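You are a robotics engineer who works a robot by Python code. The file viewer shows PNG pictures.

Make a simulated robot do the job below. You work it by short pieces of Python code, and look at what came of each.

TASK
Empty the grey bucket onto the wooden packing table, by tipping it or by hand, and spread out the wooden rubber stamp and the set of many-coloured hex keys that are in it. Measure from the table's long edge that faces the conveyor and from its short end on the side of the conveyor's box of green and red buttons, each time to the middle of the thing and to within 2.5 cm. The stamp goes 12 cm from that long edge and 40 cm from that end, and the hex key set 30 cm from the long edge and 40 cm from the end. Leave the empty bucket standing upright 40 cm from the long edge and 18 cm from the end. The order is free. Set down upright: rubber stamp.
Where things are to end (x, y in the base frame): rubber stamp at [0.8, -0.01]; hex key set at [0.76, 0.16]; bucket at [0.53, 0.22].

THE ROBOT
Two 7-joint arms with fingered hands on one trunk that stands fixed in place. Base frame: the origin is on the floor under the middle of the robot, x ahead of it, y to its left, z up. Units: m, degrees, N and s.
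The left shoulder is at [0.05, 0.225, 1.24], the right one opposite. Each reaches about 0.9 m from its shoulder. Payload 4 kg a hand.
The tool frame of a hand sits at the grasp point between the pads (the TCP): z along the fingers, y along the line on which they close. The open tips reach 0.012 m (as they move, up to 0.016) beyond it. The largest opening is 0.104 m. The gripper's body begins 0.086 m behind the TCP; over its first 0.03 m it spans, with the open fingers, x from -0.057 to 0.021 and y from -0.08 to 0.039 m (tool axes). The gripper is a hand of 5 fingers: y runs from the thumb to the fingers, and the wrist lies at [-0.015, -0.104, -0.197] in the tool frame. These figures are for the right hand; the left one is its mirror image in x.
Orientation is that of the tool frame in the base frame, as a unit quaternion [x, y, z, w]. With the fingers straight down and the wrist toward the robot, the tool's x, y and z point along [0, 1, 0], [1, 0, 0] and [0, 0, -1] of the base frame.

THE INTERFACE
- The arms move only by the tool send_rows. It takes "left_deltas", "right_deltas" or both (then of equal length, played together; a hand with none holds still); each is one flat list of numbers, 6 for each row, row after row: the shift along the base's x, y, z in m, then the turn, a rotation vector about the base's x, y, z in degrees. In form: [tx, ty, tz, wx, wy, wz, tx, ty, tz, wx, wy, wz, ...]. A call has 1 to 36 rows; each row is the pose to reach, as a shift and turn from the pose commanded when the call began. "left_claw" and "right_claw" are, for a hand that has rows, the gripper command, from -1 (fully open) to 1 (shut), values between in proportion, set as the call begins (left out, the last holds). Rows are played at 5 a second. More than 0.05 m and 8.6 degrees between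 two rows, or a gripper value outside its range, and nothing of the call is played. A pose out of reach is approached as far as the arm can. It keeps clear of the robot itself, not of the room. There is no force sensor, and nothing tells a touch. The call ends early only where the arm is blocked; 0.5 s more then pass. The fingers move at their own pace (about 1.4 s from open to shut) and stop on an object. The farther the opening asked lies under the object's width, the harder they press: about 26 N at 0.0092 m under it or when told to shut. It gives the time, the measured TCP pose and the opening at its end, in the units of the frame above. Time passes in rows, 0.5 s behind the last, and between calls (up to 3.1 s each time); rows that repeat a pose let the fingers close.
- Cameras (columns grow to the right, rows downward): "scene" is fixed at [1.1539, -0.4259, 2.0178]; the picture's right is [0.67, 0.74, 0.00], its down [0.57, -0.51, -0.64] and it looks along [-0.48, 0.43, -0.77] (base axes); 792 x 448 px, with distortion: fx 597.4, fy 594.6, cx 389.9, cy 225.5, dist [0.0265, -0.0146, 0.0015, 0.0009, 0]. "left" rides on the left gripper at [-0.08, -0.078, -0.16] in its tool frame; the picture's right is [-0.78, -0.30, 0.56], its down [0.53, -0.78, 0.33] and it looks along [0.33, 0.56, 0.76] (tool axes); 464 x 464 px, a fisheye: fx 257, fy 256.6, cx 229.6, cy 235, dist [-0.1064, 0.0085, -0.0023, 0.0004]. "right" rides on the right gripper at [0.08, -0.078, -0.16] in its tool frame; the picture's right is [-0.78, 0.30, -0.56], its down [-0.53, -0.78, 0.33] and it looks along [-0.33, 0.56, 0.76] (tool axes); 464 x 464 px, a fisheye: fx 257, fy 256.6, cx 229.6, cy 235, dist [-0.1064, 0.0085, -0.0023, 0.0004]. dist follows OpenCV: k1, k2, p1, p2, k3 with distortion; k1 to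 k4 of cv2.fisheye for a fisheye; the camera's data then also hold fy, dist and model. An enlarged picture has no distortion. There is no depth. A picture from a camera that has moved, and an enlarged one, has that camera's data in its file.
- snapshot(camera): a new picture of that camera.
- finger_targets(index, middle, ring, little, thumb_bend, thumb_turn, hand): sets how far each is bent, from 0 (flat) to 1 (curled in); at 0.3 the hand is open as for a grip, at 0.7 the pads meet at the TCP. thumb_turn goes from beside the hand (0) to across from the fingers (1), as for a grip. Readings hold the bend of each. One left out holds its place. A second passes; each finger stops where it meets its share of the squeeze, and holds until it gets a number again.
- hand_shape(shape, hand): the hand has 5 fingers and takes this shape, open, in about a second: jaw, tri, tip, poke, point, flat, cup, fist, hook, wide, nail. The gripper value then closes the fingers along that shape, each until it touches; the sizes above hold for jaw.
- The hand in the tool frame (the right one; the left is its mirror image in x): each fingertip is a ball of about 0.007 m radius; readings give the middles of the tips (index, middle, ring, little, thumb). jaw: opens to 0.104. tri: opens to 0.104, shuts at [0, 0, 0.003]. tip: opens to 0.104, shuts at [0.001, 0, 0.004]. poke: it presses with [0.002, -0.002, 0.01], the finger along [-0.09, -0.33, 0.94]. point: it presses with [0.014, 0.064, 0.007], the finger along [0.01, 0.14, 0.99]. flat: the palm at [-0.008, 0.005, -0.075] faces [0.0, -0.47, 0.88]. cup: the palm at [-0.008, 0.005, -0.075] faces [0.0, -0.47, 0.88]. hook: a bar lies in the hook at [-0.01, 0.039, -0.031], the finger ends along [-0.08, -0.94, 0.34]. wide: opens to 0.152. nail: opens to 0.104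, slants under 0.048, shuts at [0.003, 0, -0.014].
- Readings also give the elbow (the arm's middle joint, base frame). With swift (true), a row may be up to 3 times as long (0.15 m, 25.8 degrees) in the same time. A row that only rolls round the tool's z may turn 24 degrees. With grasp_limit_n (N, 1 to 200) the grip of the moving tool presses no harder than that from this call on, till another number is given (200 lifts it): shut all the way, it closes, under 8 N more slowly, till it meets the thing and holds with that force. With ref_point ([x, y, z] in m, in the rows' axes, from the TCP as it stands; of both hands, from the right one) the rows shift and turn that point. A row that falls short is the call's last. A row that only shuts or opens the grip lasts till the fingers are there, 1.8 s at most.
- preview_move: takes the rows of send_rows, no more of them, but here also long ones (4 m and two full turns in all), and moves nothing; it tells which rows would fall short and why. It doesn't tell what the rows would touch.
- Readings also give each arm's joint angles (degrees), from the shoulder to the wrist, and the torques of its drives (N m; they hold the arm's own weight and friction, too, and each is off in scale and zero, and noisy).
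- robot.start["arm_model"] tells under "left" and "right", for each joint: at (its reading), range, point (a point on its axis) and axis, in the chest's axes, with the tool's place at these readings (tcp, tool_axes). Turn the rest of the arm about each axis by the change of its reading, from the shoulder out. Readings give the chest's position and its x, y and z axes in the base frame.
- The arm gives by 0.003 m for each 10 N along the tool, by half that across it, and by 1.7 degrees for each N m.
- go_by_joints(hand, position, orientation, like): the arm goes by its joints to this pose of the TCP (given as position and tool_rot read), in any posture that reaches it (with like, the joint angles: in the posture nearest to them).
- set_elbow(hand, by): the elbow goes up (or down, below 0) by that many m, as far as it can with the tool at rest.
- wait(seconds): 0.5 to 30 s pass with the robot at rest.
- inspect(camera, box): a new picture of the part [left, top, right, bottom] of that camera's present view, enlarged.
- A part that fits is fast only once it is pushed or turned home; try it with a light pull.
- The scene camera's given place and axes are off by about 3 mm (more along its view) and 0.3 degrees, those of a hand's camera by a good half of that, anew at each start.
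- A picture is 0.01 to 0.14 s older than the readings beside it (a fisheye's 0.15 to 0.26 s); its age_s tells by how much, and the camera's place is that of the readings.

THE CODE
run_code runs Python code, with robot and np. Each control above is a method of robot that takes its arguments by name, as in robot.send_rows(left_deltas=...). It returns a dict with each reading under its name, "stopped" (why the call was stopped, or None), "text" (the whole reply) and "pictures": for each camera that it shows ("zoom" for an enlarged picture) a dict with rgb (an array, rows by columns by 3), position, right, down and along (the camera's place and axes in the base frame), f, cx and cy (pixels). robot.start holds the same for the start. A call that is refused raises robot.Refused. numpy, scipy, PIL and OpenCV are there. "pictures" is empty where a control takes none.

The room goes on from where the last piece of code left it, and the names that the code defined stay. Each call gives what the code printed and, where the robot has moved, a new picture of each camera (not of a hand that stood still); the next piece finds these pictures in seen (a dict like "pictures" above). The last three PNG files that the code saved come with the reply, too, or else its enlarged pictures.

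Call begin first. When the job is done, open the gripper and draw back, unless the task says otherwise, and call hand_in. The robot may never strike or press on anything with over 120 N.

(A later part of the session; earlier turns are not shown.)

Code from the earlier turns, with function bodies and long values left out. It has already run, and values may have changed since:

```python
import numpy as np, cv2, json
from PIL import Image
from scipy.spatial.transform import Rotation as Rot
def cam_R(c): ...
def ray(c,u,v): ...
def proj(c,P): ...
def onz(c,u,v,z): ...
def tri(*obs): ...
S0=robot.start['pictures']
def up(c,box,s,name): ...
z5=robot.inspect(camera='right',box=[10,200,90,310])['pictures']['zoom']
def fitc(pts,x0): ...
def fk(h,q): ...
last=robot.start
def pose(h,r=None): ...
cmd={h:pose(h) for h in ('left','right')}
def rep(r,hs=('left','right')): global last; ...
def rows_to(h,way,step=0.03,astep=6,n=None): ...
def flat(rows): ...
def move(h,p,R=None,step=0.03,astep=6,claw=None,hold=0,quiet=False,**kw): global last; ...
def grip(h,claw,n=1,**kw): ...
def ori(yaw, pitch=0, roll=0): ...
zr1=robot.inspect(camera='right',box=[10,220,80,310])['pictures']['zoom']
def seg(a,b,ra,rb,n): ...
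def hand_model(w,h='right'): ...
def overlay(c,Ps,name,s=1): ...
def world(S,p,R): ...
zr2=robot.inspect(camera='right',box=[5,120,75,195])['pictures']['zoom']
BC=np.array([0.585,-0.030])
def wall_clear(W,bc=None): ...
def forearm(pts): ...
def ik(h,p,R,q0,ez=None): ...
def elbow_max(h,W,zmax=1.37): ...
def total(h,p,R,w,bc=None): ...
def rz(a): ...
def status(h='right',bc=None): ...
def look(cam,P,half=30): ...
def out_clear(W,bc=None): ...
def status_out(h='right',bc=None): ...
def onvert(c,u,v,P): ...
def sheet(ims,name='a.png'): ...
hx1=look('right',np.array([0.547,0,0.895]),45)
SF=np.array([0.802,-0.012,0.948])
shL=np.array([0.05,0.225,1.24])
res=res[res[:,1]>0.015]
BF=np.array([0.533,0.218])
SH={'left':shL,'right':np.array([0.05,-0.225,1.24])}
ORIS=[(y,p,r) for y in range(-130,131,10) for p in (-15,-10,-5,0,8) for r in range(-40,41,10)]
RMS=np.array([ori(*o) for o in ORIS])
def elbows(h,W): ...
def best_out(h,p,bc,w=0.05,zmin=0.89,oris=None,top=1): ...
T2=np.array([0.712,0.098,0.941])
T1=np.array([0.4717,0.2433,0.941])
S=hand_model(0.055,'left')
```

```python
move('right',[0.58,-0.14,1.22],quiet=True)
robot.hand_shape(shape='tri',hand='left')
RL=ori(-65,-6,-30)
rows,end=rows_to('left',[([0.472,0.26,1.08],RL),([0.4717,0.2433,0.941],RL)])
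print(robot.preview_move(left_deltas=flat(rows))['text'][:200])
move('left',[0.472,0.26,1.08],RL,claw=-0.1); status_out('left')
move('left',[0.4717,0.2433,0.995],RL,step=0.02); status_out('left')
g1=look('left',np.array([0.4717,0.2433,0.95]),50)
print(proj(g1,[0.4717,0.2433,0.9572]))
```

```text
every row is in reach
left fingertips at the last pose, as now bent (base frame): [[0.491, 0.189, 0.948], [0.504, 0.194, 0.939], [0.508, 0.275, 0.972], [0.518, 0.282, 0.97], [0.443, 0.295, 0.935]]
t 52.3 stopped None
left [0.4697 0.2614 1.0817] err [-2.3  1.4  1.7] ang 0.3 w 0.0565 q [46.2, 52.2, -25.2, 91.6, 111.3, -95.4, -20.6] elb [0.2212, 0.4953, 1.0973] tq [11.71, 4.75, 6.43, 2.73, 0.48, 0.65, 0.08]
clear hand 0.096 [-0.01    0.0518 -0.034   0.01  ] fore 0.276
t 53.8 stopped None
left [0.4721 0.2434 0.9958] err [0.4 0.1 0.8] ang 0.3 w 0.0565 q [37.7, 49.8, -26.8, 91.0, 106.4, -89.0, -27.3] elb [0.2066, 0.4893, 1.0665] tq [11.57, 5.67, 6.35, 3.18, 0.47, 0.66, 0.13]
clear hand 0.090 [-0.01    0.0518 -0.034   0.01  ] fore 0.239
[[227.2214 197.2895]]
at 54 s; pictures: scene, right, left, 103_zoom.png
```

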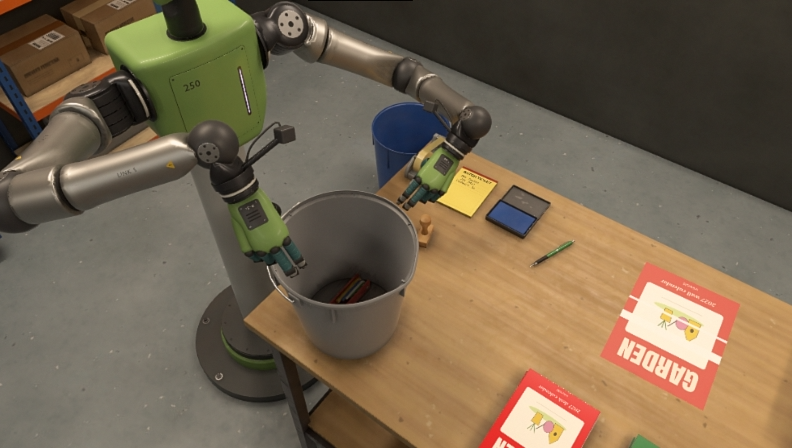

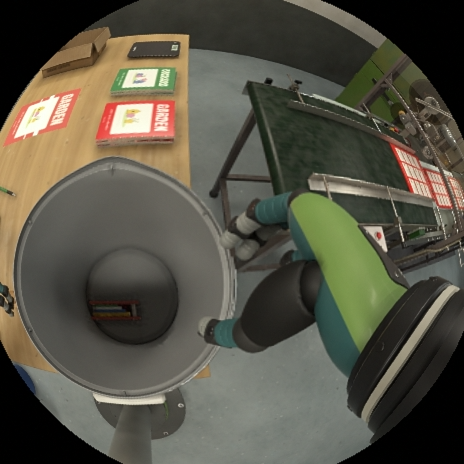

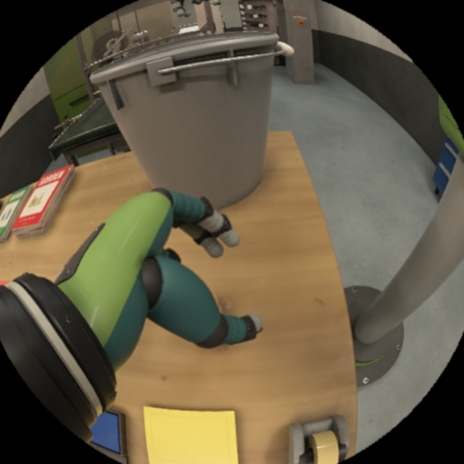

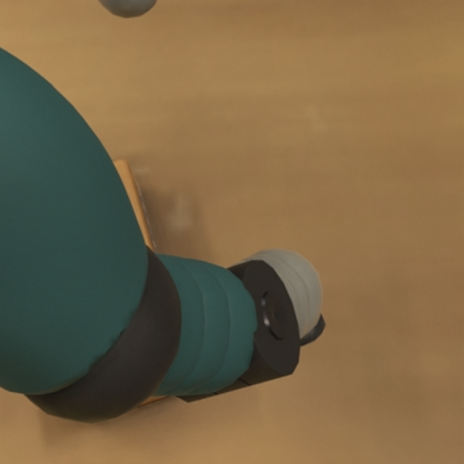

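```python
g3=look('scene',np.array([0.4717,0.2433,0.95]),40); print(proj(g3,[0.4717,0.2433,0.9572]))
move('left',[0.4717,0.2433,0.968],RL,step=0.01)
g1=look('left',np.array([0.4717,0.2433,0.95]),50)
print(proj(g1,[0.4717,0.2433,0.9572]))
```

```text
[[401.885  213.0159]]
t 54.9 stopped None
left [0.4721 0.2433 0.9697] err [0.4 0.  1.7] ang 0.3 w 0.0565 q [35.3, 49.1, -27.3, 89.6, 105.2, -87.5, -30.3] elb [0.1999, 0.4875, 1.0584] tq [11.25, 5.69, 6.64, 4.44, 0.42, 0.61, 0.12]
[[227.77   195.4967]]
at 55 s; pictures: scene, left, 106_zoom.png, 109_zoom.png
```

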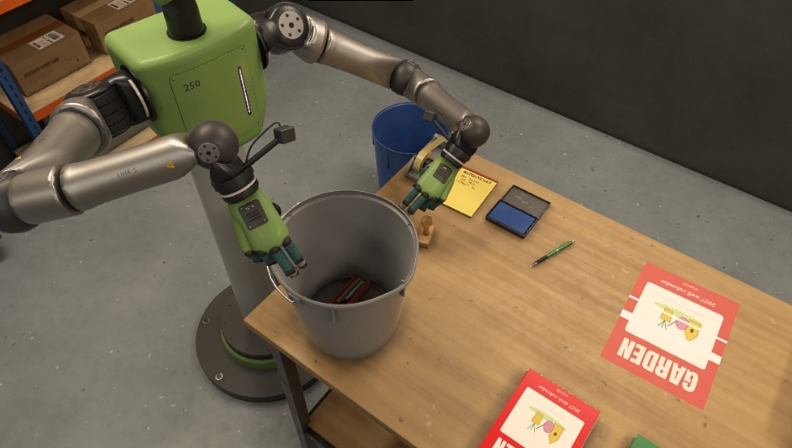

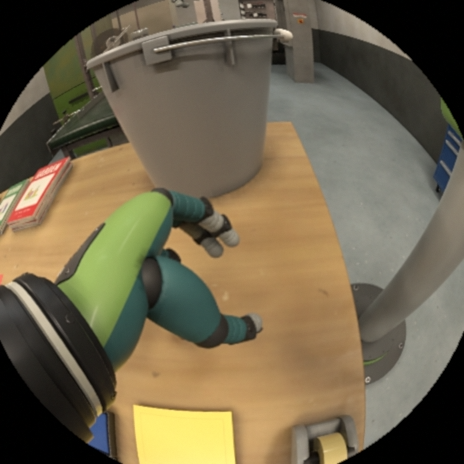

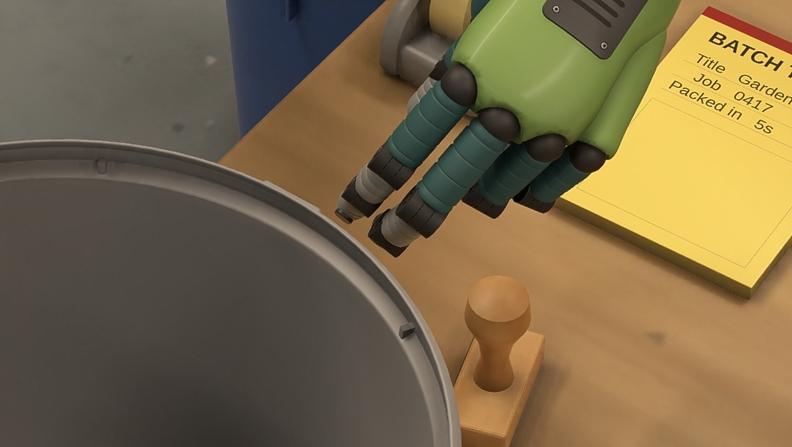

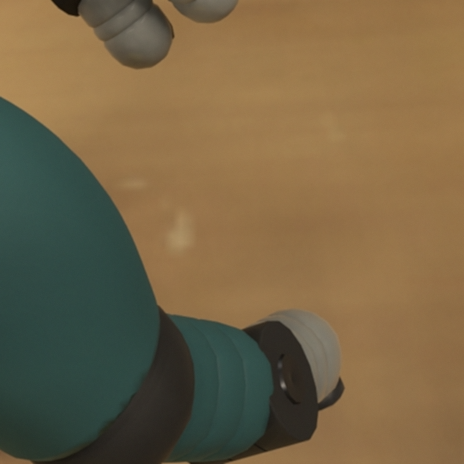

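```python
print('knob now',onz(g3,498,298,0.9572))
move('left',[0.4717,0.2433,1.04],RL,step=0.015)
K1=onz(g3,498,298,0.9572)
move('left',[K1[0]+0.03,K1[1]+0.03,1.04],RL,step=0.02)
g1=look('left',K1,50); g4=look('scene',K1,40)
print(proj(g1,K1),proj(g4,K1))
d=np.abs(robot.snapshot(camera='scene')['pictures']['scene']['rgb'].astype(int)-S0['scene']['rgb']).sum(2)
Image.fromarray(np.clip(d*2,0,255).astype(np.uint8)).save('a.png')
Image.fromarray(g1['rgb']).save('b.png'); Image.fromarray(g4['rgb']).save('c.png')
```

```text
knob now [0.5339 0.2406 0.9572]
t 56.3 stopped None
left [0.4707 0.2439 1.0405] err [-1.   0.6  0.5] ang 0.3 w 0.0565 q [41.7, 50.4, -25.6, 92.6, 108.1, -92.0, -22.6] elb [0.2172, 0.4874, 1.0782] tq [11.31, 5.18, 6.5, 2.85, 0.65, 0.64, 0.16]
t 57.7 stopped None
left [0.563  0.271  1.0408] err [-0.908   0.3653  0.8   ] ang 0.2 w 0.0565 q [56.6, 40.0, -30.8, 65.4, 102.0, -99.8, -34.0] elb [0.2887, 0.443, 1.1039] tq [14.34, 3.56, 5.4, 4.09, 0.58, 0.69, 0.03]
[[209.3139 207.7372]] [[398.2707 225.6586]]
at 58 s; pictures: scene, left, a.png, b.png, c.png
```

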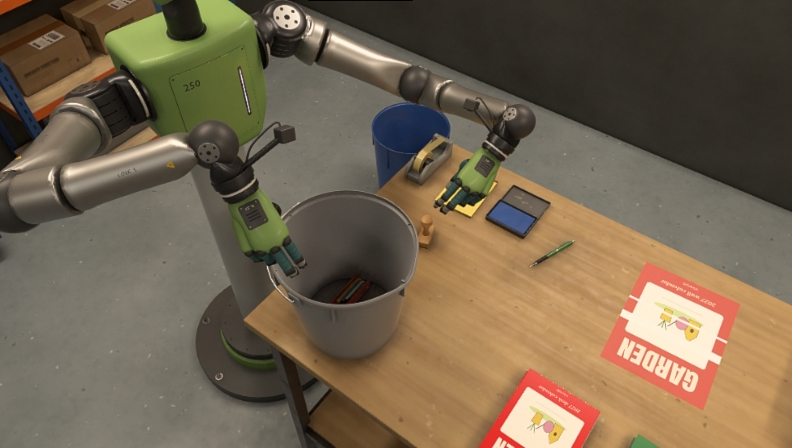

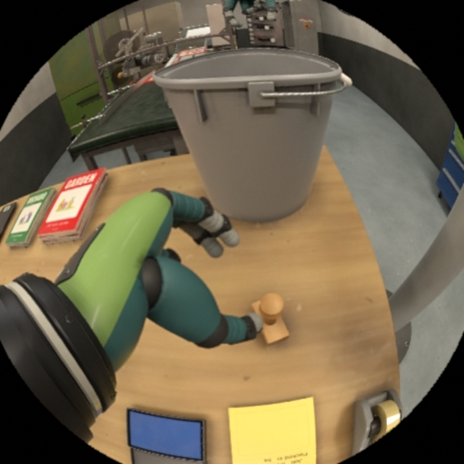

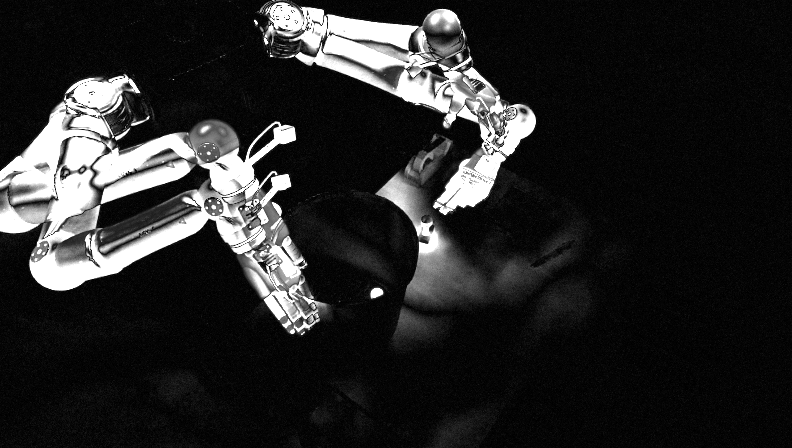

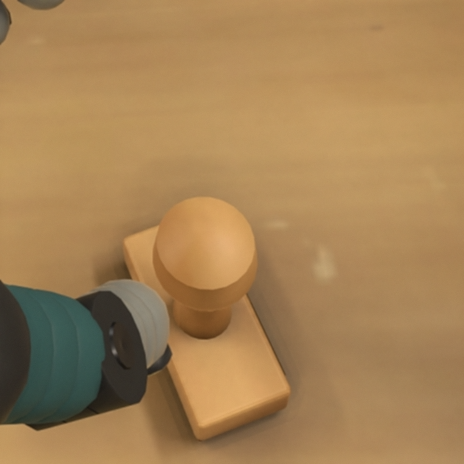

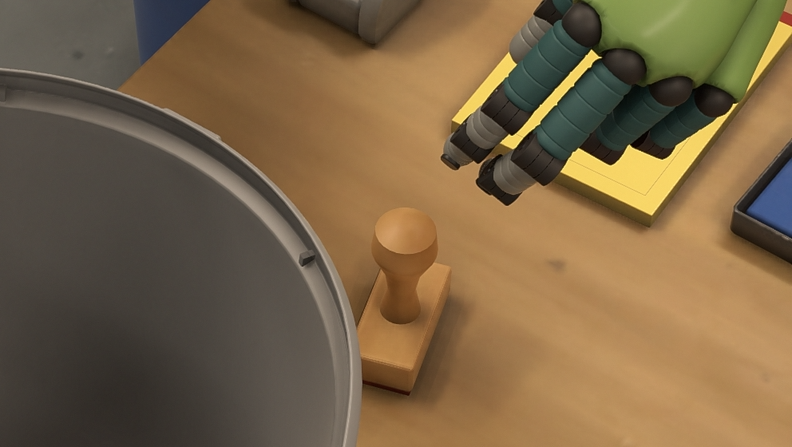

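```python
K1,e=tri((g1,205,243),(g4,405,231)); print(K1,e,onz(g1,205,243,0.957),onz(g4,405,231,0.957))
print(tri((g1,199,432),(g4,451,266)))
K1=onz(g1,205,243,0.957)
move('left',[K1[0],K1[1],1.0],RL,step=0.015)
move('left',[K1[0],K1[1],0.972],RL,step=0.01)
g1=look('left',K1,50); g4=look('scene',K1,40)
print(proj(g1,K1),proj(g4,K1))
```

```text
[0.5337 0.2465 0.9484] [0.0008, 0.0008] [0.5342 0.2506 0.957 ] [0.5379 0.2408 0.957 ]
(array([0.5311, 0.2812, 0.8951]), [0.0012, 0.0012])
t 59.0 stopped None
left [0.5335 0.2511 1.0002] err [-0.6796  0.5021  0.2   ] ang 0.2 w 0.0565 q [48.4, 42.8, -31.1, 74.8, 103.3, -93.7, -32.7] elb [0.2586, 0.455, 1.0777] tq [12.65, 4.89, 5.83, 4.14, 0.59, 0.66, -0.02]
t 59.9 stopped None
left [0.5344 0.2509 0.9709] err [ 0.2204  0.3021 -1.1   ] ang 0.3 w 0.0565 q [46.2, 42.1, -31.4, 73.2, 102.3, -92.3, -35.6] elb [0.255, 0.4499, 1.0678] tq [12.87, 4.7, 6.24, 4.7, 0.53, 0.58, 0.12]
[[230.8922 213.2976]] [[399.0246 225.6303]]
at 60 s; pictures: scene, left, 122_zoom.png, 124_zoom.png
```

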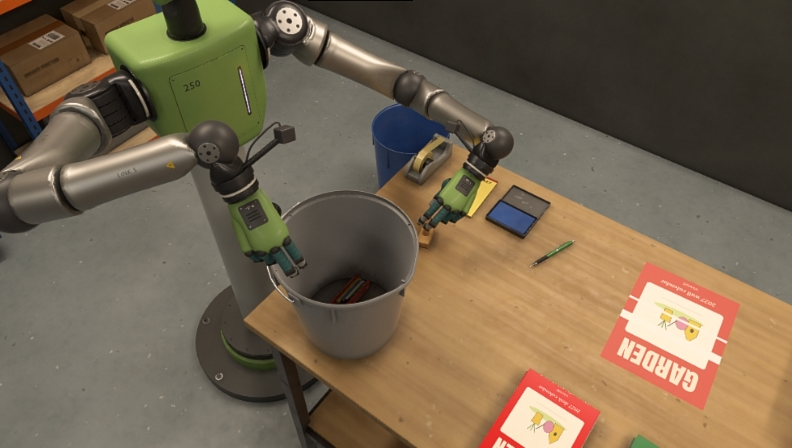

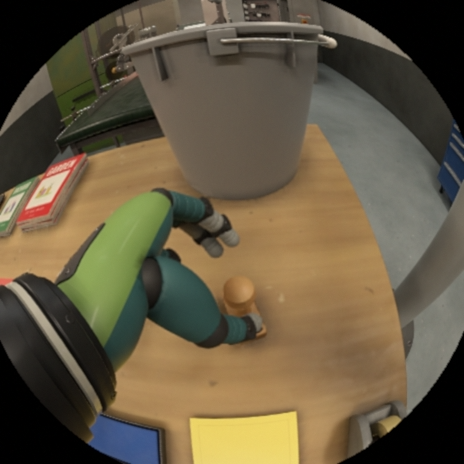

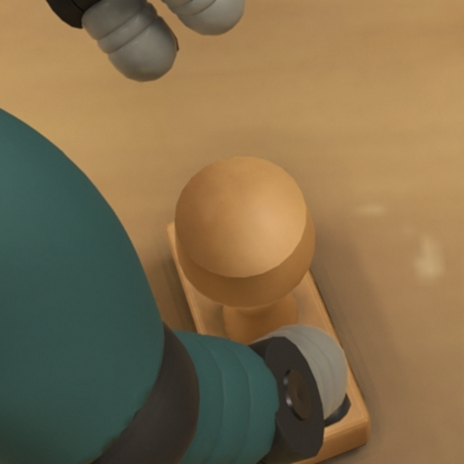

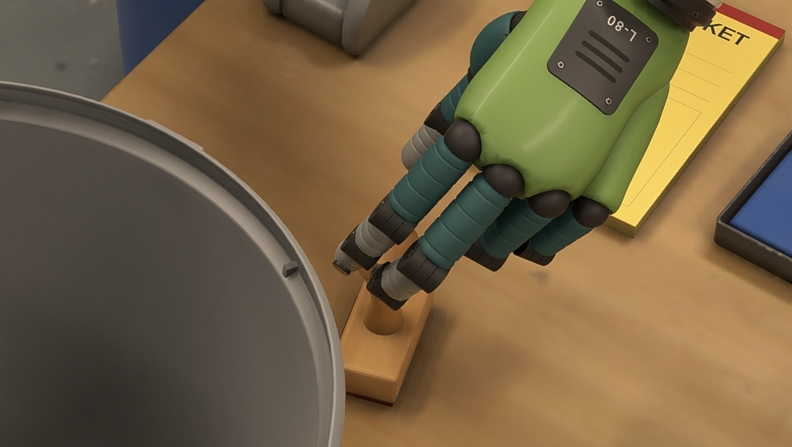

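```python
for z in (0.948,0.953,0.958): print(onz(g1,241,216,z),np.linalg.norm(onz(g1,176,216,z)-onz(g1,307,216,z)))
K1=onz(g1,241,216,0.952)
move('left',[K1[0]+0.001,K1[1]+0.0005,0.940],RL,step=0.008)
g1=look('left',K1,50)
grip('left',0.4,grasp_limit_n=6)
g2=look('left',K1,50)
```

```text
[0.5337 0.2466 0.948 ] 0.02612852436242272
[0.5329 0.249  0.953 ] 0.025457529900110857
[0.532  0.2514 0.958 ] 0.024786535437798993
t 61.4 stopped None
left [0.5331 0.2502 0.9414] err [-0.943   1.1967  1.4   ] ang 0.2 w 0.0565 q [44.0, 41.0, -31.8, 71.2, 101.0, -90.6, -38.9] elb [0.251, 0.4467, 1.0567] tq [12.48, 5.39, 5.73, 4.78, 0.5, 0.45, 0.06]
t 63.1 stopped None
left [0.5331 0.2503 0.9412] err [-0.943   1.2967  1.2   ] ang 0.2 w 0.0314 q [44.0, 41.0, -31.8, 71.2, 101.0, -90.5, -38.9] elb [0.2486, 0.4461, 1.0568] tq [13.49, 4.57, 5.96, 4.69, 0.68, 0.42, 0.16]
bend [0.58, 0.58, 0.95, 0.96, 0.58, 1.0] tips [[-0.0092, 0.0218, 0.0042], [0.0086, 0.0229, 0.0041], [0.0252, -0.0065, -0.0545], [0.0357, -0.0084, -0.0625], [0.0001, -0.0236, 0.0033]]
at 63 s; pictures: scene, left, 128_zoom.png, 131_zoom.png
```

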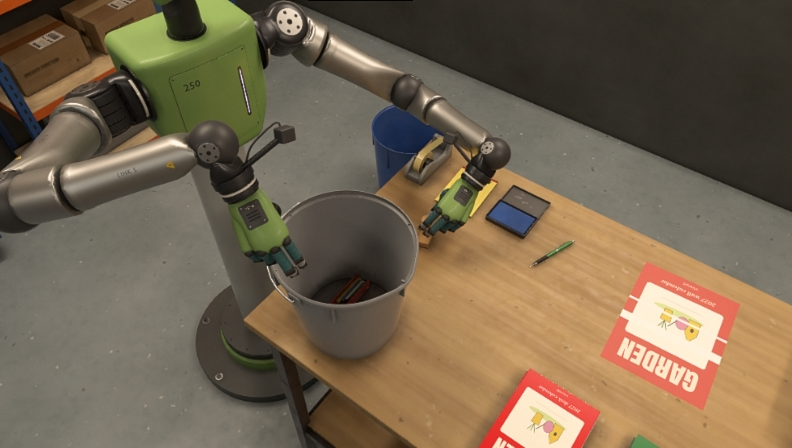

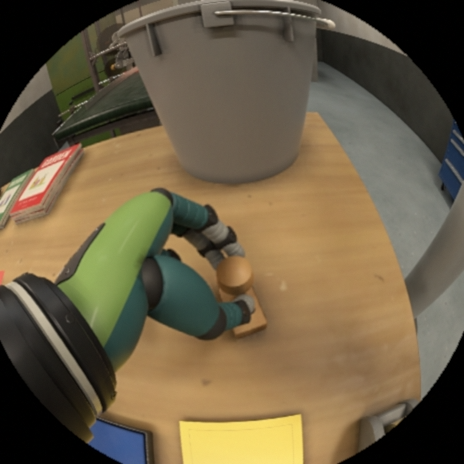

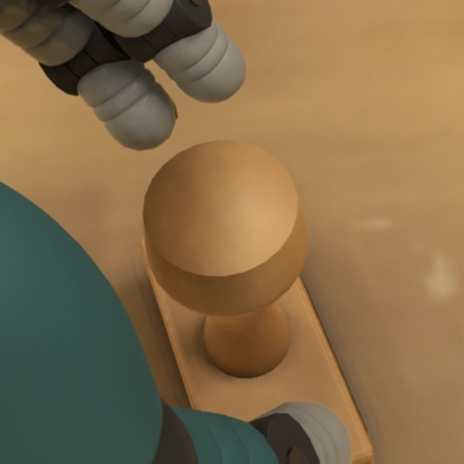

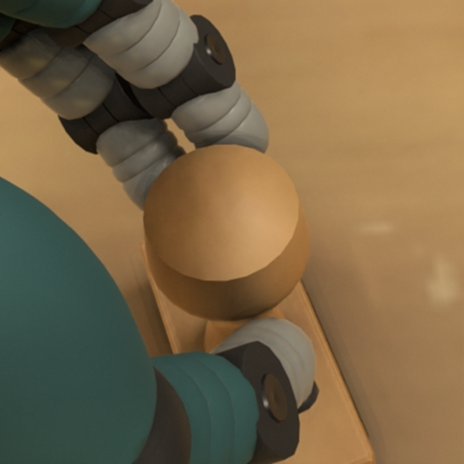

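```python
grip('left',1.0,n=3,grasp_limit_n=6)
PGL=pose('left')
g1=robot.inspect(camera='left',box=[180,230,290,340])['pictures']['zoom']
p=cmd['left'][0].copy(); p[2]=0.975
move('left',p,step=0.008)
g2=robot.inspect(camera='left',box=[180,230,290,340])['pictures']['zoom']
sheet([g1['rgb'],g2['rgb']])
```

```text
t 64.6 stopped None
left [0.5331 0.2502 0.9411] err [-0.943   1.1967  1.1   ] ang 0.2 w 0.0219 q [44.0, 41.0, -31.8, 71.2, 101.0, -90.5, -38.9] elb [0.2486, 0.4461, 1.0568] tq [12.88, 5.31, 5.98, 4.65, 0.65, 0.3, 0.07]
bend [0.6, 0.65, 0.98, 0.99, 0.61, 1.0] tips [[-0.0091, 0.0193, 0.0049], [0.008, 0.0155, 0.003], [0.0256, -0.0067, -0.0608], [0.0361, -0.0085, -0.066], [-0.0002, -0.0178, 0.0024]]
t 66.1 stopped None
left [0.5336 0.25   0.9757] err [-0.443   0.9967  0.7   ] ang 0.2 w 0.0196 q [46.2, 41.8, -30.9, 73.6, 101.9, -92.5, -35.0] elb [0.2579, 0.4503, 1.0672] tq [13.72, 4.79, 5.77, 4.78, 0.58, 0.46, 0.07]
at 66 s; pictures: scene, left, a.png
```

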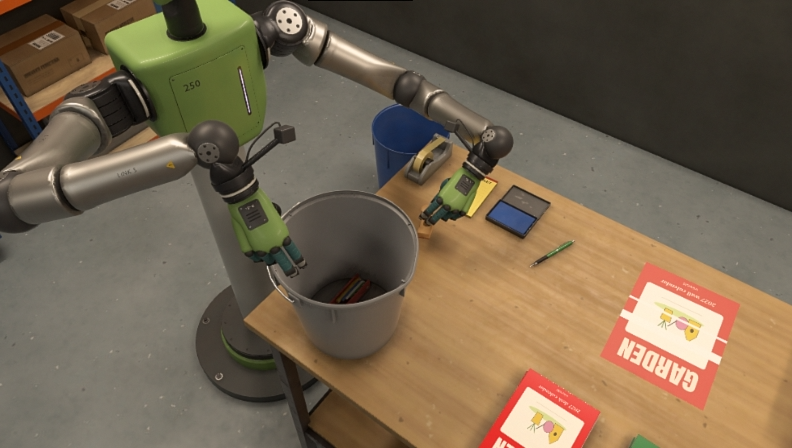

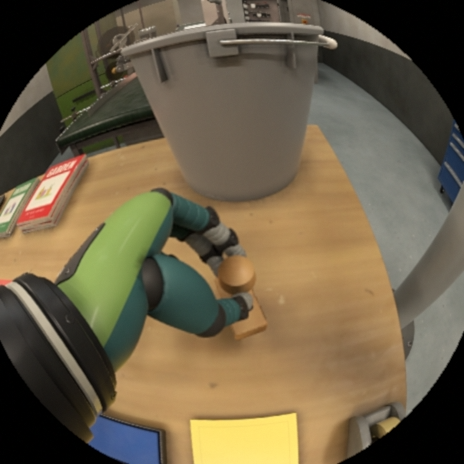

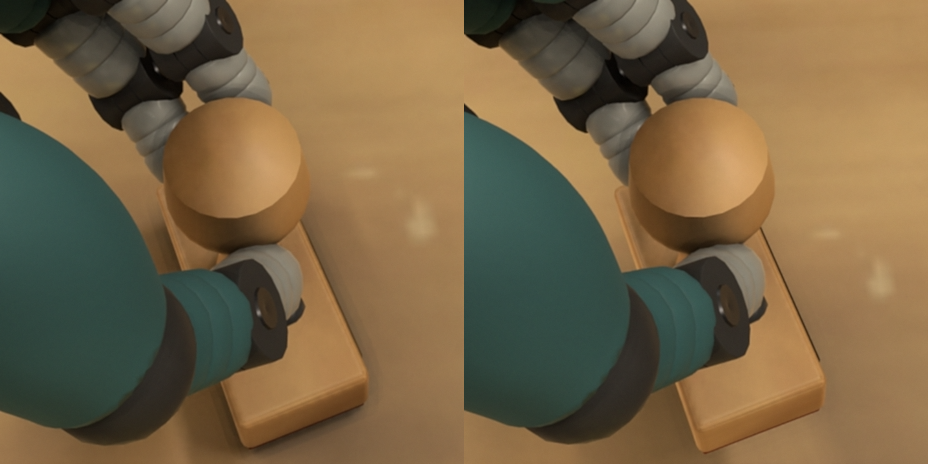

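```python
RL2=ori(-46,-6,-30); T2=np.array([0.712,0.103,0.941])
way=[([0.66,0.21,0.975],ori(-52,-6,-30)),([T2[0],T2[1],0.975],RL2),([T2[0],T2[1],0.95],RL2)]
rows,end=rows_to('left',way,step=0.02)
p0,Rr=cmd['left']
print([round(float(out_clear(world(hand_model(0.02,'left'),p0+r[:3],Rot.from_rotvec(r[3:],degrees=True).as_matrix()@Rr)).min()),3) for r in rows])
print(robot.preview_move(left_deltas=flat(rows))['text'][:100])
for p,R in way: move('left',p,R,step=0.02,quiet=True); status_out('left')
rep(last,('left',))
g1=robot.inspect(camera='left',box=[180,230,290,340])['pictures']['zoom']
g4=look('scene',T2,40)
```

```text
[0.098, 0.094, 0.092, 0.091, 0.091, 0.093, 0.095, 0.087, 0.079, 0.071, 0.063, 0.055, 0.049, 0.046, 0.042]
every row is in reach
left fingertips at the last pose, as now bent (base frame): [[0.719, 0.084, 0.
clear hand 0.095 [-0.01    0.0418 -0.034   0.01  ] fore 0.201
clear hand 0.049 [-0.009   0.0173  0.004   0.0075] fore 0.103
clear hand 0.043 [-0.085 -0.086 -0.172  0.02 ] fore 0.102
t 70.5 stopped None
left [0.7125 0.1035 0.9498] err [ 0.5  0.5 -0.2] ang 0.2 w 0.0195 q [66.8, 12.7, -38.0, 29.7, 87.9, -73.2, -35.4] elb [0.3685, 0.2864, 1.1189] tq [18.25, 0.96, 3.93, 6.25, 0.54, 0.48, 0.16]
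at 71 s; pictures: scene, left, 142_zoom.png, 144_zoom.png
```

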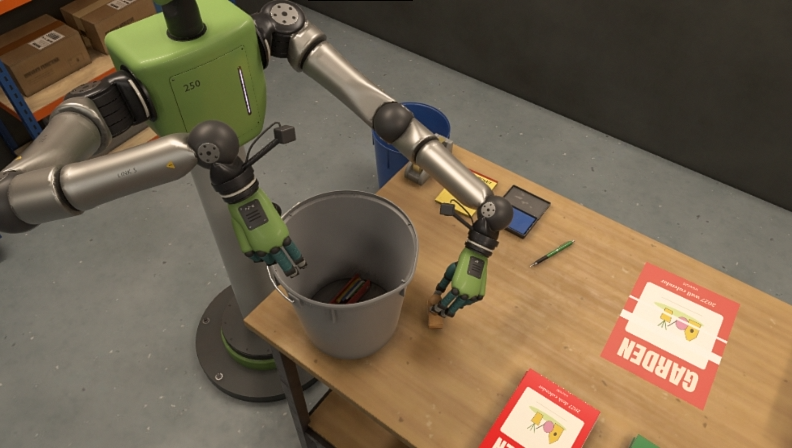

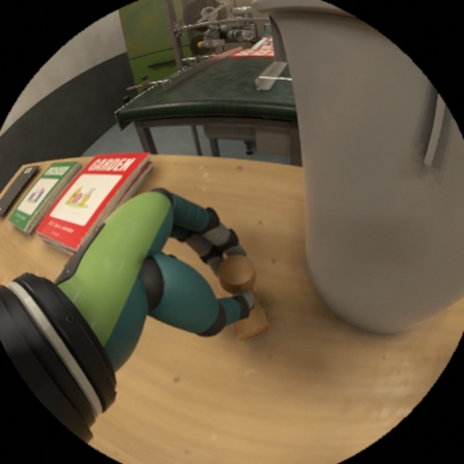

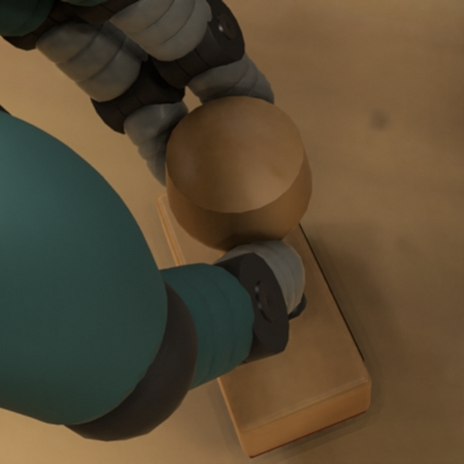

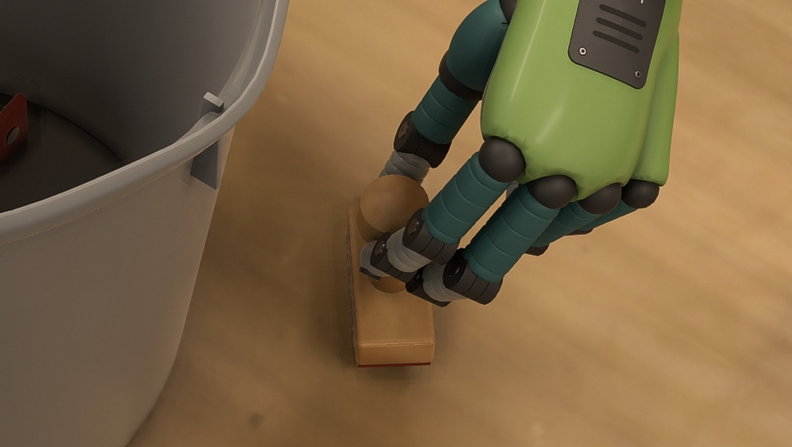

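```python
move('left',[T2[0],T2[1],0.9405],step=0.004,hold=1)
g1=robot.inspect(camera='left',box=[180,230,290,340])['pictures']['zoom']
grip('left',0.45,n=2); grip('left',-0.1,n=2)
g2=robot.inspect(camera='left',box=[180,230,290,340])['pictures']['zoom']
move('left',[T2[0],T2[1]+0.004,1.0],step=0.015); status_out('left')
g3=look('left',T2,50)
sheet([g1['rgb'],g2['rgb'],g3['rgb']])
```

```text
t 71.4 stopped None
left [0.7126 0.1039 0.9418] err [0.6 0.9 1.3] ang 0.2 w 0.0204 q [66.7, 12.0, -37.8, 28.0, 87.9, -72.8, -36.9] elb [0.3712, 0.2867, 1.1205] tq [18.21, 0.28, 3.48, 5.91, 0.5, 0.58, 0.09]
t 72.6 stopped None
left [0.7126 0.1041 0.942 ] err [0.6 1.1 1.5] ang 0.1 w 0.0281 q [66.7, 12.1, -37.9, 28.1, 87.9, -72.8, -36.9] elb [0.3712, 0.2867, 1.1205] tq [17.71, 1.07, 2.68, 5.74, 0.48, 0.43, 0.1]
bend [0.59, 0.62, 1.0, 1.0, 0.58, 1.0] tips [[-0.0096, 0.0216, 0.0037], [0.0091, 0.0178, 0.0031], [0.0259, -0.0039, -0.0654], [0.037, -0.0052, -0.0704], [0.0004, -0.0217, 0.0024]]
t 74.1 stopped None
left [0.7126 0.104  0.942 ] err [0.6 1.  1.5] ang 0.1 w 0.0578 q [66.7, 12.1, -37.9, 28.1, 87.9, -72.8, -36.9] elb [0.3712, 0.2867, 1.1205] tq [17.87, 0.91, 3.46, 5.5, 0.46, 0.44, 0.03]
bend [0.48, 0.48, 0.95, 0.96, 0.47, 1.0] tips [[-0.0085, 0.0354, 0.0035], [0.0091, 0.0349, 0.0041], [0.0249, -0.0072, -0.0557], [0.0376, -0.008, -0.0621], [-0.0003, -0.0366, 0.0034]]
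t 75.4 stopped None
left [0.7111 0.1066 1.0013] err [-0.9 -0.4  1.3] ang 0.1 w 0.0578 q [68.4, 15.1, -37.3, 36.7, 86.7, -76.5, -28.7] elb [0.3697, 0.3024, 1.1313] tq [16.95, 1.45, 3.6, 5.69, 0.5, 0.49, 0.05]
clear hand 0.042 [-0.01    0.0321 -0.058   0.0107] fore 0.111
at 75 s; pictures: scene, left, a.png
```

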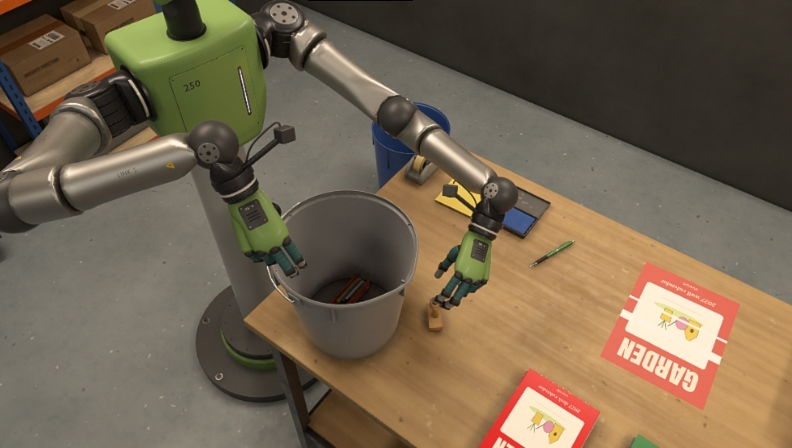

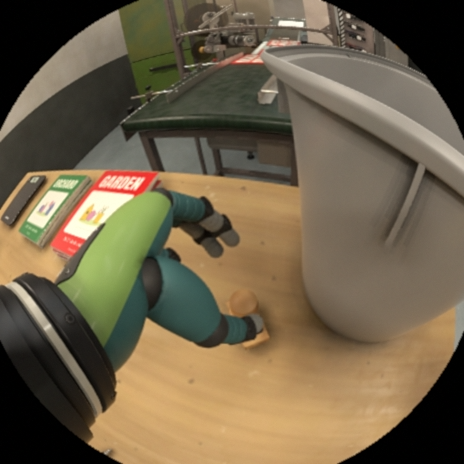

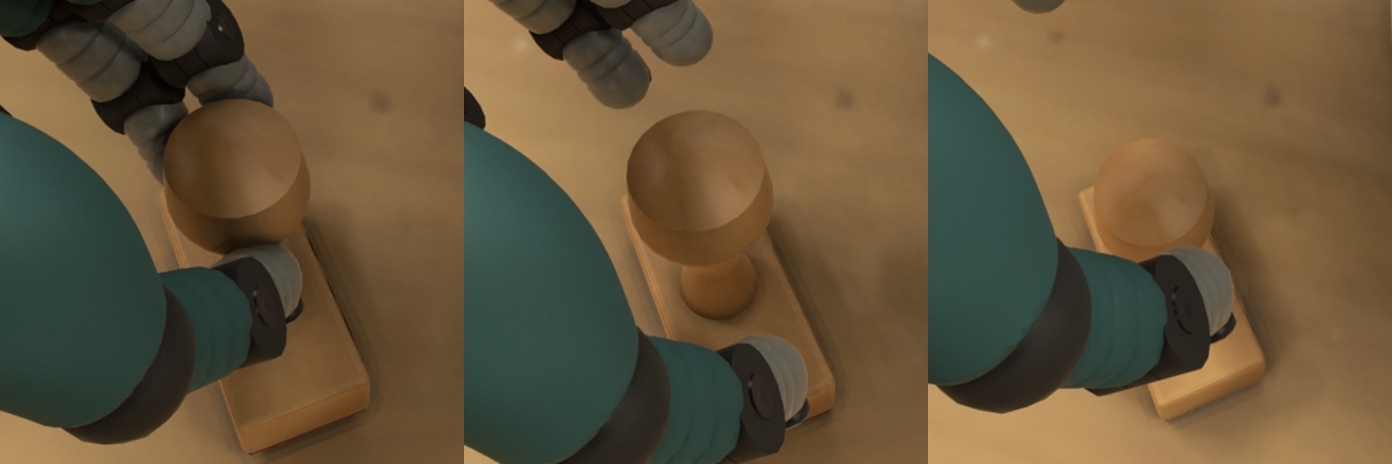

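```python
move('left',[0.68,0.22,1.05],step=0.025,quiet=True)
move('left',[0.56,0.33,1.08],ori(-75,-6,-25),step=0.03); status_out('left')
HX=np.array([0.547,-0.004,0]); hd=np.array([0.5362-0.5578,0.0458+0.0539,0]); hd/=np.linalg.norm(hd); print(np.degrees(np.arctan2(hd[1],hd[0])))
qf=np.array([98,-7,-144,51,-27,83,21.])
for s in (-0.02,-0.012):
  for pitch in (6,9,12):
    for roll in (-8,-3):
        p=HX+hd*s; p[2]=0.902; R=ori(192.3,pitch,roll); S=hand_model(0.052); c=wall_clear(world(S,p,R))
        o=[]
        for ez in (1.25,1.33):
            q,e,pts=ik('right',p,R,qf,ez); o+=[pts[3][2].round(3),wall_clear(forearm(pts)).min().round(3)]
        print(s,pitch,roll,c.min().round(3),S[c.argmin()],q.round(0),*o)
```

```text
t 78.6 stopped None
left [0.5595 0.3297 1.0807] err [-0.5 -0.3  0.7] ang 0.6 w 0.0578 q [66.4, 42.9, -36.5, 56.7, 104.9, -109.5, -48.2] elb [0.3005, 0.4511, 1.1504] tq [14.74, 3.15, 5.13, 3.49, 0.45, 0.16, 0.14]
clear hand 0.145 [-0.01    0.0522 -0.034   0.01  ] fore 0.312
102.2242078168945
-0.02 6 -8 -0.003 [ 0.085 -0.086 -0.172  0.02 ] [  98.   -5. -144.   50.  -24.   85.   16.] 1.25 -0.003 1.271 0.01
-0.02 6 -3 0.008 [-0.009   0.0506 -0.034   0.01  ] [  98.   -7. -144.   49.  -27.   86.   20.] 1.25 0.0 1.269 0.012
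-0.02 9 -8 0.0 [ 0.085 -0.086 -0.172  0.02 ] [ 100.   -4. -144.   55.  -24.   80.   17.] 1.25 -0.006 1.285 0.013
-0.02 9 -3 0.007 [-0.009   0.0506 -0.034   0.01  ] [ 100.   -6. -144.   54.  -27.   81.   21.] 1.25 -0.001 1.283 0.018
-0.02 12 -8 0.002 [ 0.085 -0.086 -0.172  0.02 ] [ 102.   -3. -144.   59.  -25.   75.   18.] 1.25 -0.009 1.296 0.016
-0.02 12 -3 0.005 [-0.009   0.0506 -0.034   0.01  ] [ 102.   -5. -144.   58.  -28.   76.   23.] 1.25 -0.004 1.295 0.02
-0.012 6 -8 0.005 [ 0.085 -0.086 -0.172  0.02 ] [  98.   -6. -144.   49.  -23.   85.   16.] 1.25 -0.002 1.27 0.011
-0.012 6 -3 0.006 [-0.009   0.0506 -0.034   0.01  ] [  97.   -8. -144.   48.  -26.   86.   20.] 1.25 0.002 1.268 0.013
-0.012 9 -8 0.005 [-0.009   0.0506 -0.034   0.01  ] [ 100.   -5. -144.   54.  -24.   80.   18.] 1.25 -0.003 1.284 0.015
-0.012 9 -3 0.004 [-0.009   0.0506 -0.034   0.01  ] [ 100.   -7. -144.   53.  -27.   81.   22.] 1.25 -0.0 1.282 0.019
-0.012 12 -8 0.004 [-0.009   0.0506 -0.034   0.01  ] [ 102.   -4. -144.   59.  -25.   75.   19.] 1.25 -0.007 1.296 0.017
-0.012 12 -3 0.003 [-0.009   0.0506 -0.034   0.01  ] [ 102.   -6. -144.   58.  -28.   76.   23.] 1.25 -0.002 1.294 0.021
at 79 s; pictures: scene, left
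```

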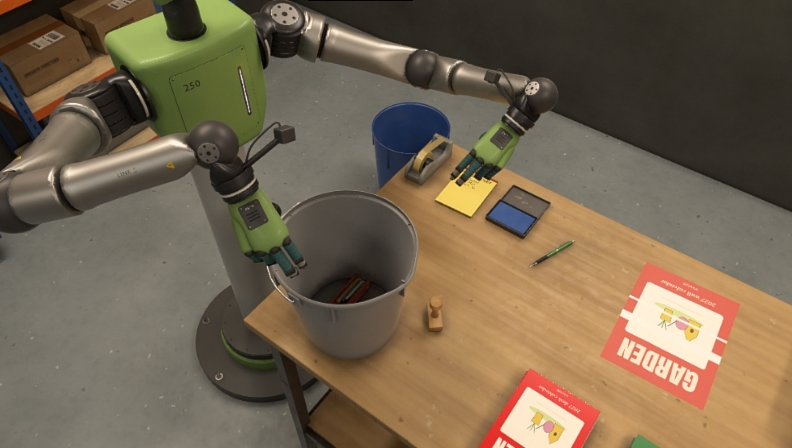

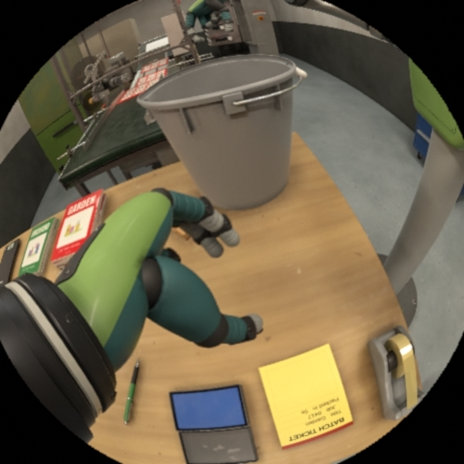

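```python
PH=HX+hd*(-0.015); PH[2]=0.902; print(PH)
S=hand_model(0.052)
for z,pitch,x in [(1.26,40,0.55),(1.2,35,0.555),(1.15,30,0.56),(1.10,25,0.56),(1.05,20,0.56),(1.0,15,0.558),(0.96,11,0.555),(0.93,9,PH[0]),(0.902,9,PH[0])]:
    p=np.array([x,PH[1],z]); R=ori(192.3,pitch,-4); c=wall_clear(world(S,p,R))
    o=[]
    for dz in (0.1,0.3):
        W=world(S,p,R)[0]
        q,e,pts=ik('right',p,R,qf,(W[2]+1.24)/2+dz); o+=[q.round(0),round(e,3),pts[3][2].round(3),wall_clear(forearm(pts)).min().round(3)]
    print(z,c.min().round(3),*o)
```

```text
[ 0.5502 -0.0187  0.902 ]
1.26 0.103 [ 131.   15. -110.   79.  -50.   86.   45.] 0.0 1.459 0.286 [ 150.    1. -144.   79.  -15.   72.   23.] 0.0 1.536 0.298
1.2 0.056 [ 125.   14. -111.   79.  -50.   85.   45.] 0.0 1.431 0.238 [ 143.    0. -144.   79.  -17.   71.   24.] 0.0 1.512 0.247
1.15 0.032 [ 120.   12. -114.   77.  -50.   85.   42.] 0.0 1.407 0.197 [ 137.   -1. -144.   77.  -18.   72.   24.] 0.0 1.483 0.208
1.1 0.027 [ 116.   10. -117.   74.  -48.   85.   40.] 0.0 1.382 0.156 [ 130.   -2. -144.   74.  -20.   73.   23.] 0.0 1.451 0.169
1.05 0.025 [ 111.    7. -121.   70.  -46.   84.   36.] 0.0 1.356 0.117 [ 122.   -3. -144.   70.  -21.   76.   23.] 0.0 1.412 0.128
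1.0 0.02 [ 107.    4. -126.   64.  -42.   85.   32.] 0.0 1.329 0.079 [ 114.   -4. -144.   64.  -23.   78.   22.] 0.0 1.369 0.082
0.96 0.015 [ 103.   -0. -132.   58.  -37.   85.   27.] 0.0 1.307 0.05 [ 108.   -5. -144.   59.  -24.   81.   21.] 0.0 1.33 0.051
0.93 0.008 [ 101.   -3. -136.   56.  -33.   84.   25.] 0.0 1.291 0.031 [ 103.   -6. -144.   56.  -25.   82.   21.] 0.0 1.305 0.038
0.902 0.006 [  99.   -5. -140.   54.  -31.   82.   22.] 0.0 1.277 0.015 [ 100.   -6. -144.   54.  -26.   81.   21.] 0.0 1.283 0.018
at 79 s; pictures: none, as the robot has not moved
```

```python
move('right',[0.58,-0.16,1.33],ori(-10,25,5),claw=0.0)
pt=np.array([0.55,-0.06,1.31]); Rt=ori(192.3,45,-4)
q,e,pts=ik('right',pt,Rt,np.array([131,15,-110,79,-50,86,45.]),1.48); print(q,e)
r=robot.go_by_joints(hand='right',position=[float(x) for x in pt],orientation=[float(x) for x in Rot.from_matrix(Rt).as_quat()],like=[float(x) for x in q])
cmd['right']=(pt,Rt); rep(r,('right',))
```

```text
t 79.9 stopped None
right [ 0.5796 -0.1585  1.3311] err [-0.4  1.5  1.1] ang 0.5 w 0.0512 q [119.2, 26.9, -85.9, 62.5, 100.7, -105.5, 48.7] elb [0.3311, -0.3695, 1.3956] tq [19.89, -1.39, 5.69, -1.03, -0.23, 0.38, 0.07]
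[ 137.1643   20.6435 -111.6315   81.4834  -49.3097   86.6339   42.1742] 1.5429789338807612e-08
t 84.8 stopped None
right [ 0.5504 -0.0614  1.3112] err [ 0.4 -1.4  1.2] ang 0.3 w 0.051 q [136.0, 21.0, -109.7, 81.3, -50.8, 87.9, 42.8] elb [0.2871, -0.3334, 1.4746] tq [17.74, 0.03, 5.47, -3.7, -0.14, 0.05, 0.18]
at 85 s; pictures: scene, right
```

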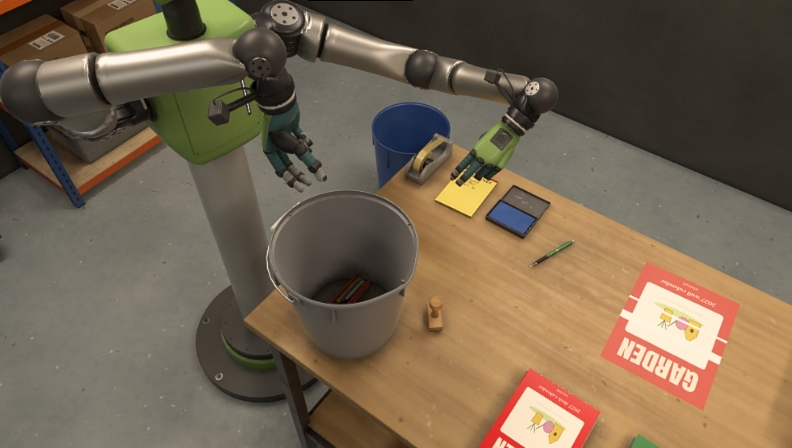

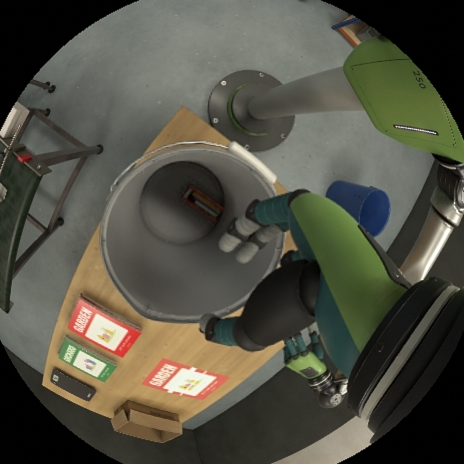

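```python
for z,pitch,x in [(1.2,35,0.555),(1.10,25,0.56),(1.02,17,0.559)]:
    r=move('right',[x,PH[1],z],ori(192.3,pitch,-4),step=0.025); status()
    if r['stopped']: break
r=robot.set_elbow(hand='right',by=0.15); rep(r,('right',)); status()
h2=look('right',np.array([0.547,-0.004,0.905]),70)
```

```text
t 86.3 stopped None
right [ 0.5538 -0.0178  1.2006] err [-1.2     0.8599  0.6   ] ang 0.1 w 0.051 q [125.0, 14.3, -111.5, 79.3, -50.3, 85.1, 44.6] elb [0.3376, -0.2901, 1.434] tq [19.49, 1.24, 5.72, -3.36, -0.11, 0.05, 0.16]
clear hand 0.056 [-0.009   0.0503 -0.034   0.01  ] fore 0.238
t 87.8 stopped None
right [ 0.5582 -0.0179  1.0987] err [-1.8     0.7599 -1.3   ] ang 0.2 w 0.051 q [114.6, 10.7, -115.4, 73.9, -49.4, 85.2, 40.4] elb [0.3677, -0.2719, 1.3781] tq [21.05, 0.77, 6.07, -2.72, 0.09, 0.28, 0.26]
clear hand 0.025 [-0.043  0.018 -0.074  0.015] fore 0.154
t 89.0 stopped None
right [ 0.5584 -0.0191  1.0194] err [-0.6    -0.4401 -0.6   ] ang 0.2 w 0.051 q [105.2, 7.2, -117.4, 66.5, -49.4, 87.1, 36.5] elb [0.3909, -0.2513, 1.3247] tq [22.6, 1.34, 6.04, -2.14, -0.02, 0.31, 0.21]
clear hand 0.021 [-0.009   0.0503 -0.034   0.01  ] fore 0.087
t 90.2 stopped None
right [ 0.5588 -0.0192  1.0197] err [-0.2    -0.5401 -0.3   ] ang 0.3 w 0.051 q [118.5, -4.8, -146.6, 66.5, -18.9, 76.5, 20.7] elb [0.3659, -0.1841, 1.3916] tq [20.94, 3.0, 4.08, -3.83, -0.09, 0.6, 0.23]
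clear hand 0.022 [-0.009   0.0503 -0.034   0.01  ] fore 0.100
at 90 s; pictures: scene, right, 166_zoom.png
```

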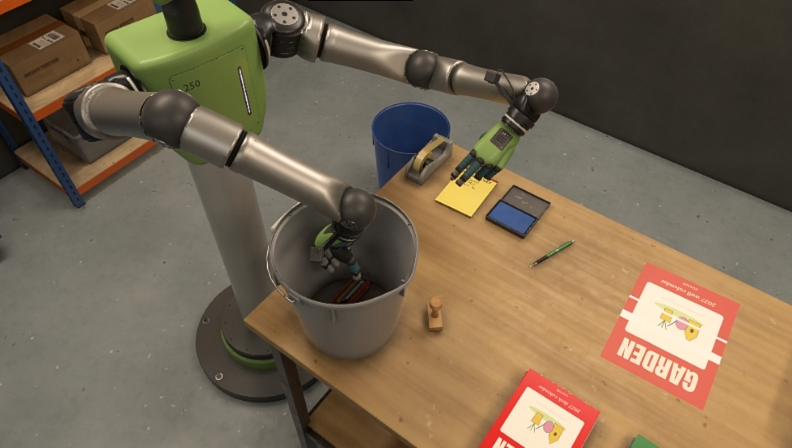

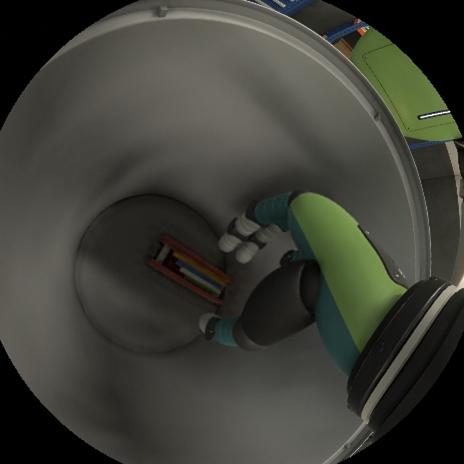

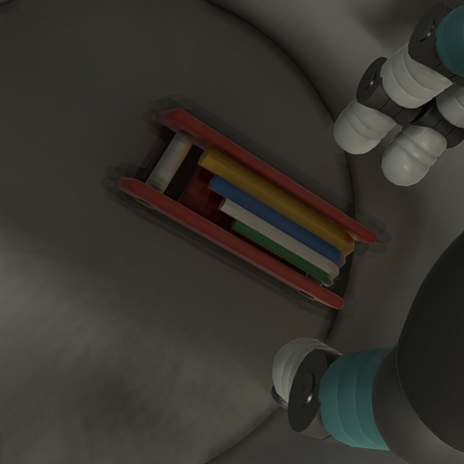

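```python
for n,a,b in [('a',(169,245),(374,238)),('b',(396,208),(164,117)),('c',(391,143),(123,183)),('d',(170,173),(340,303))]:
    print(n,tri((hx1,*a),(h2,*b)))
move('right',[0.554,PH[1],0.955],ori(192.3,11,-4),step=0.02); status()
r=robot.set_elbow(hand='right',by=0.1); rep(r,('right',)); status()
h3=look('right',np.array([0.547,-0.004,0.905]),75)
zl=look('left',np.array([0.52,-0.05,1.15]),50)
```

```text
a (array([0.5228, 0.0415, 0.9175]), [0.0003, 0.0003])
b (array([ 0.5445, -0.058 ,  0.9036]), [0.0013, 0.0013])
c (array([ 0.574 , -0.0516,  0.9055]), [0.0007, 0.0007])
d (array([0.5527, 0.0476, 0.9168]), [0.0001, 0.0001])
t 91.5 stopped None
right [ 0.5548 -0.0182  0.9549] err [ 0.8     0.4599 -0.1   ] ang 0.2 w 0.051 q [104.1, -1.8, -135.6, 58.2, -32.9, 83.5, 25.5] elb [0.3913, -0.2016, 1.3087] tq [23.36, 1.15, 4.33, -3.11, 0.06, 0.49, 0.23]
clear hand 0.014 [-0.009   0.0503 -0.034   0.01  ] fore 0.049
t 92.4 stopped None
right [ 0.5548 -0.018   0.955 ] err [0.8    0.6599 0.    ] ang 0.2 w 0.051 q [107.3, -5.5, -144.4, 58.3, -23.4, 80.9, 20.9] elb [0.3894, -0.1821, 1.3288] tq [22.13, 1.92, 3.66, -3.67, -0.03, 0.67, 0.22]
clear hand 0.014 [-0.009   0.0503 -0.034   0.01  ] fore 0.049
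at 92 s; pictures: scene, right, 171_zoom.png, 173_zoom.png
```

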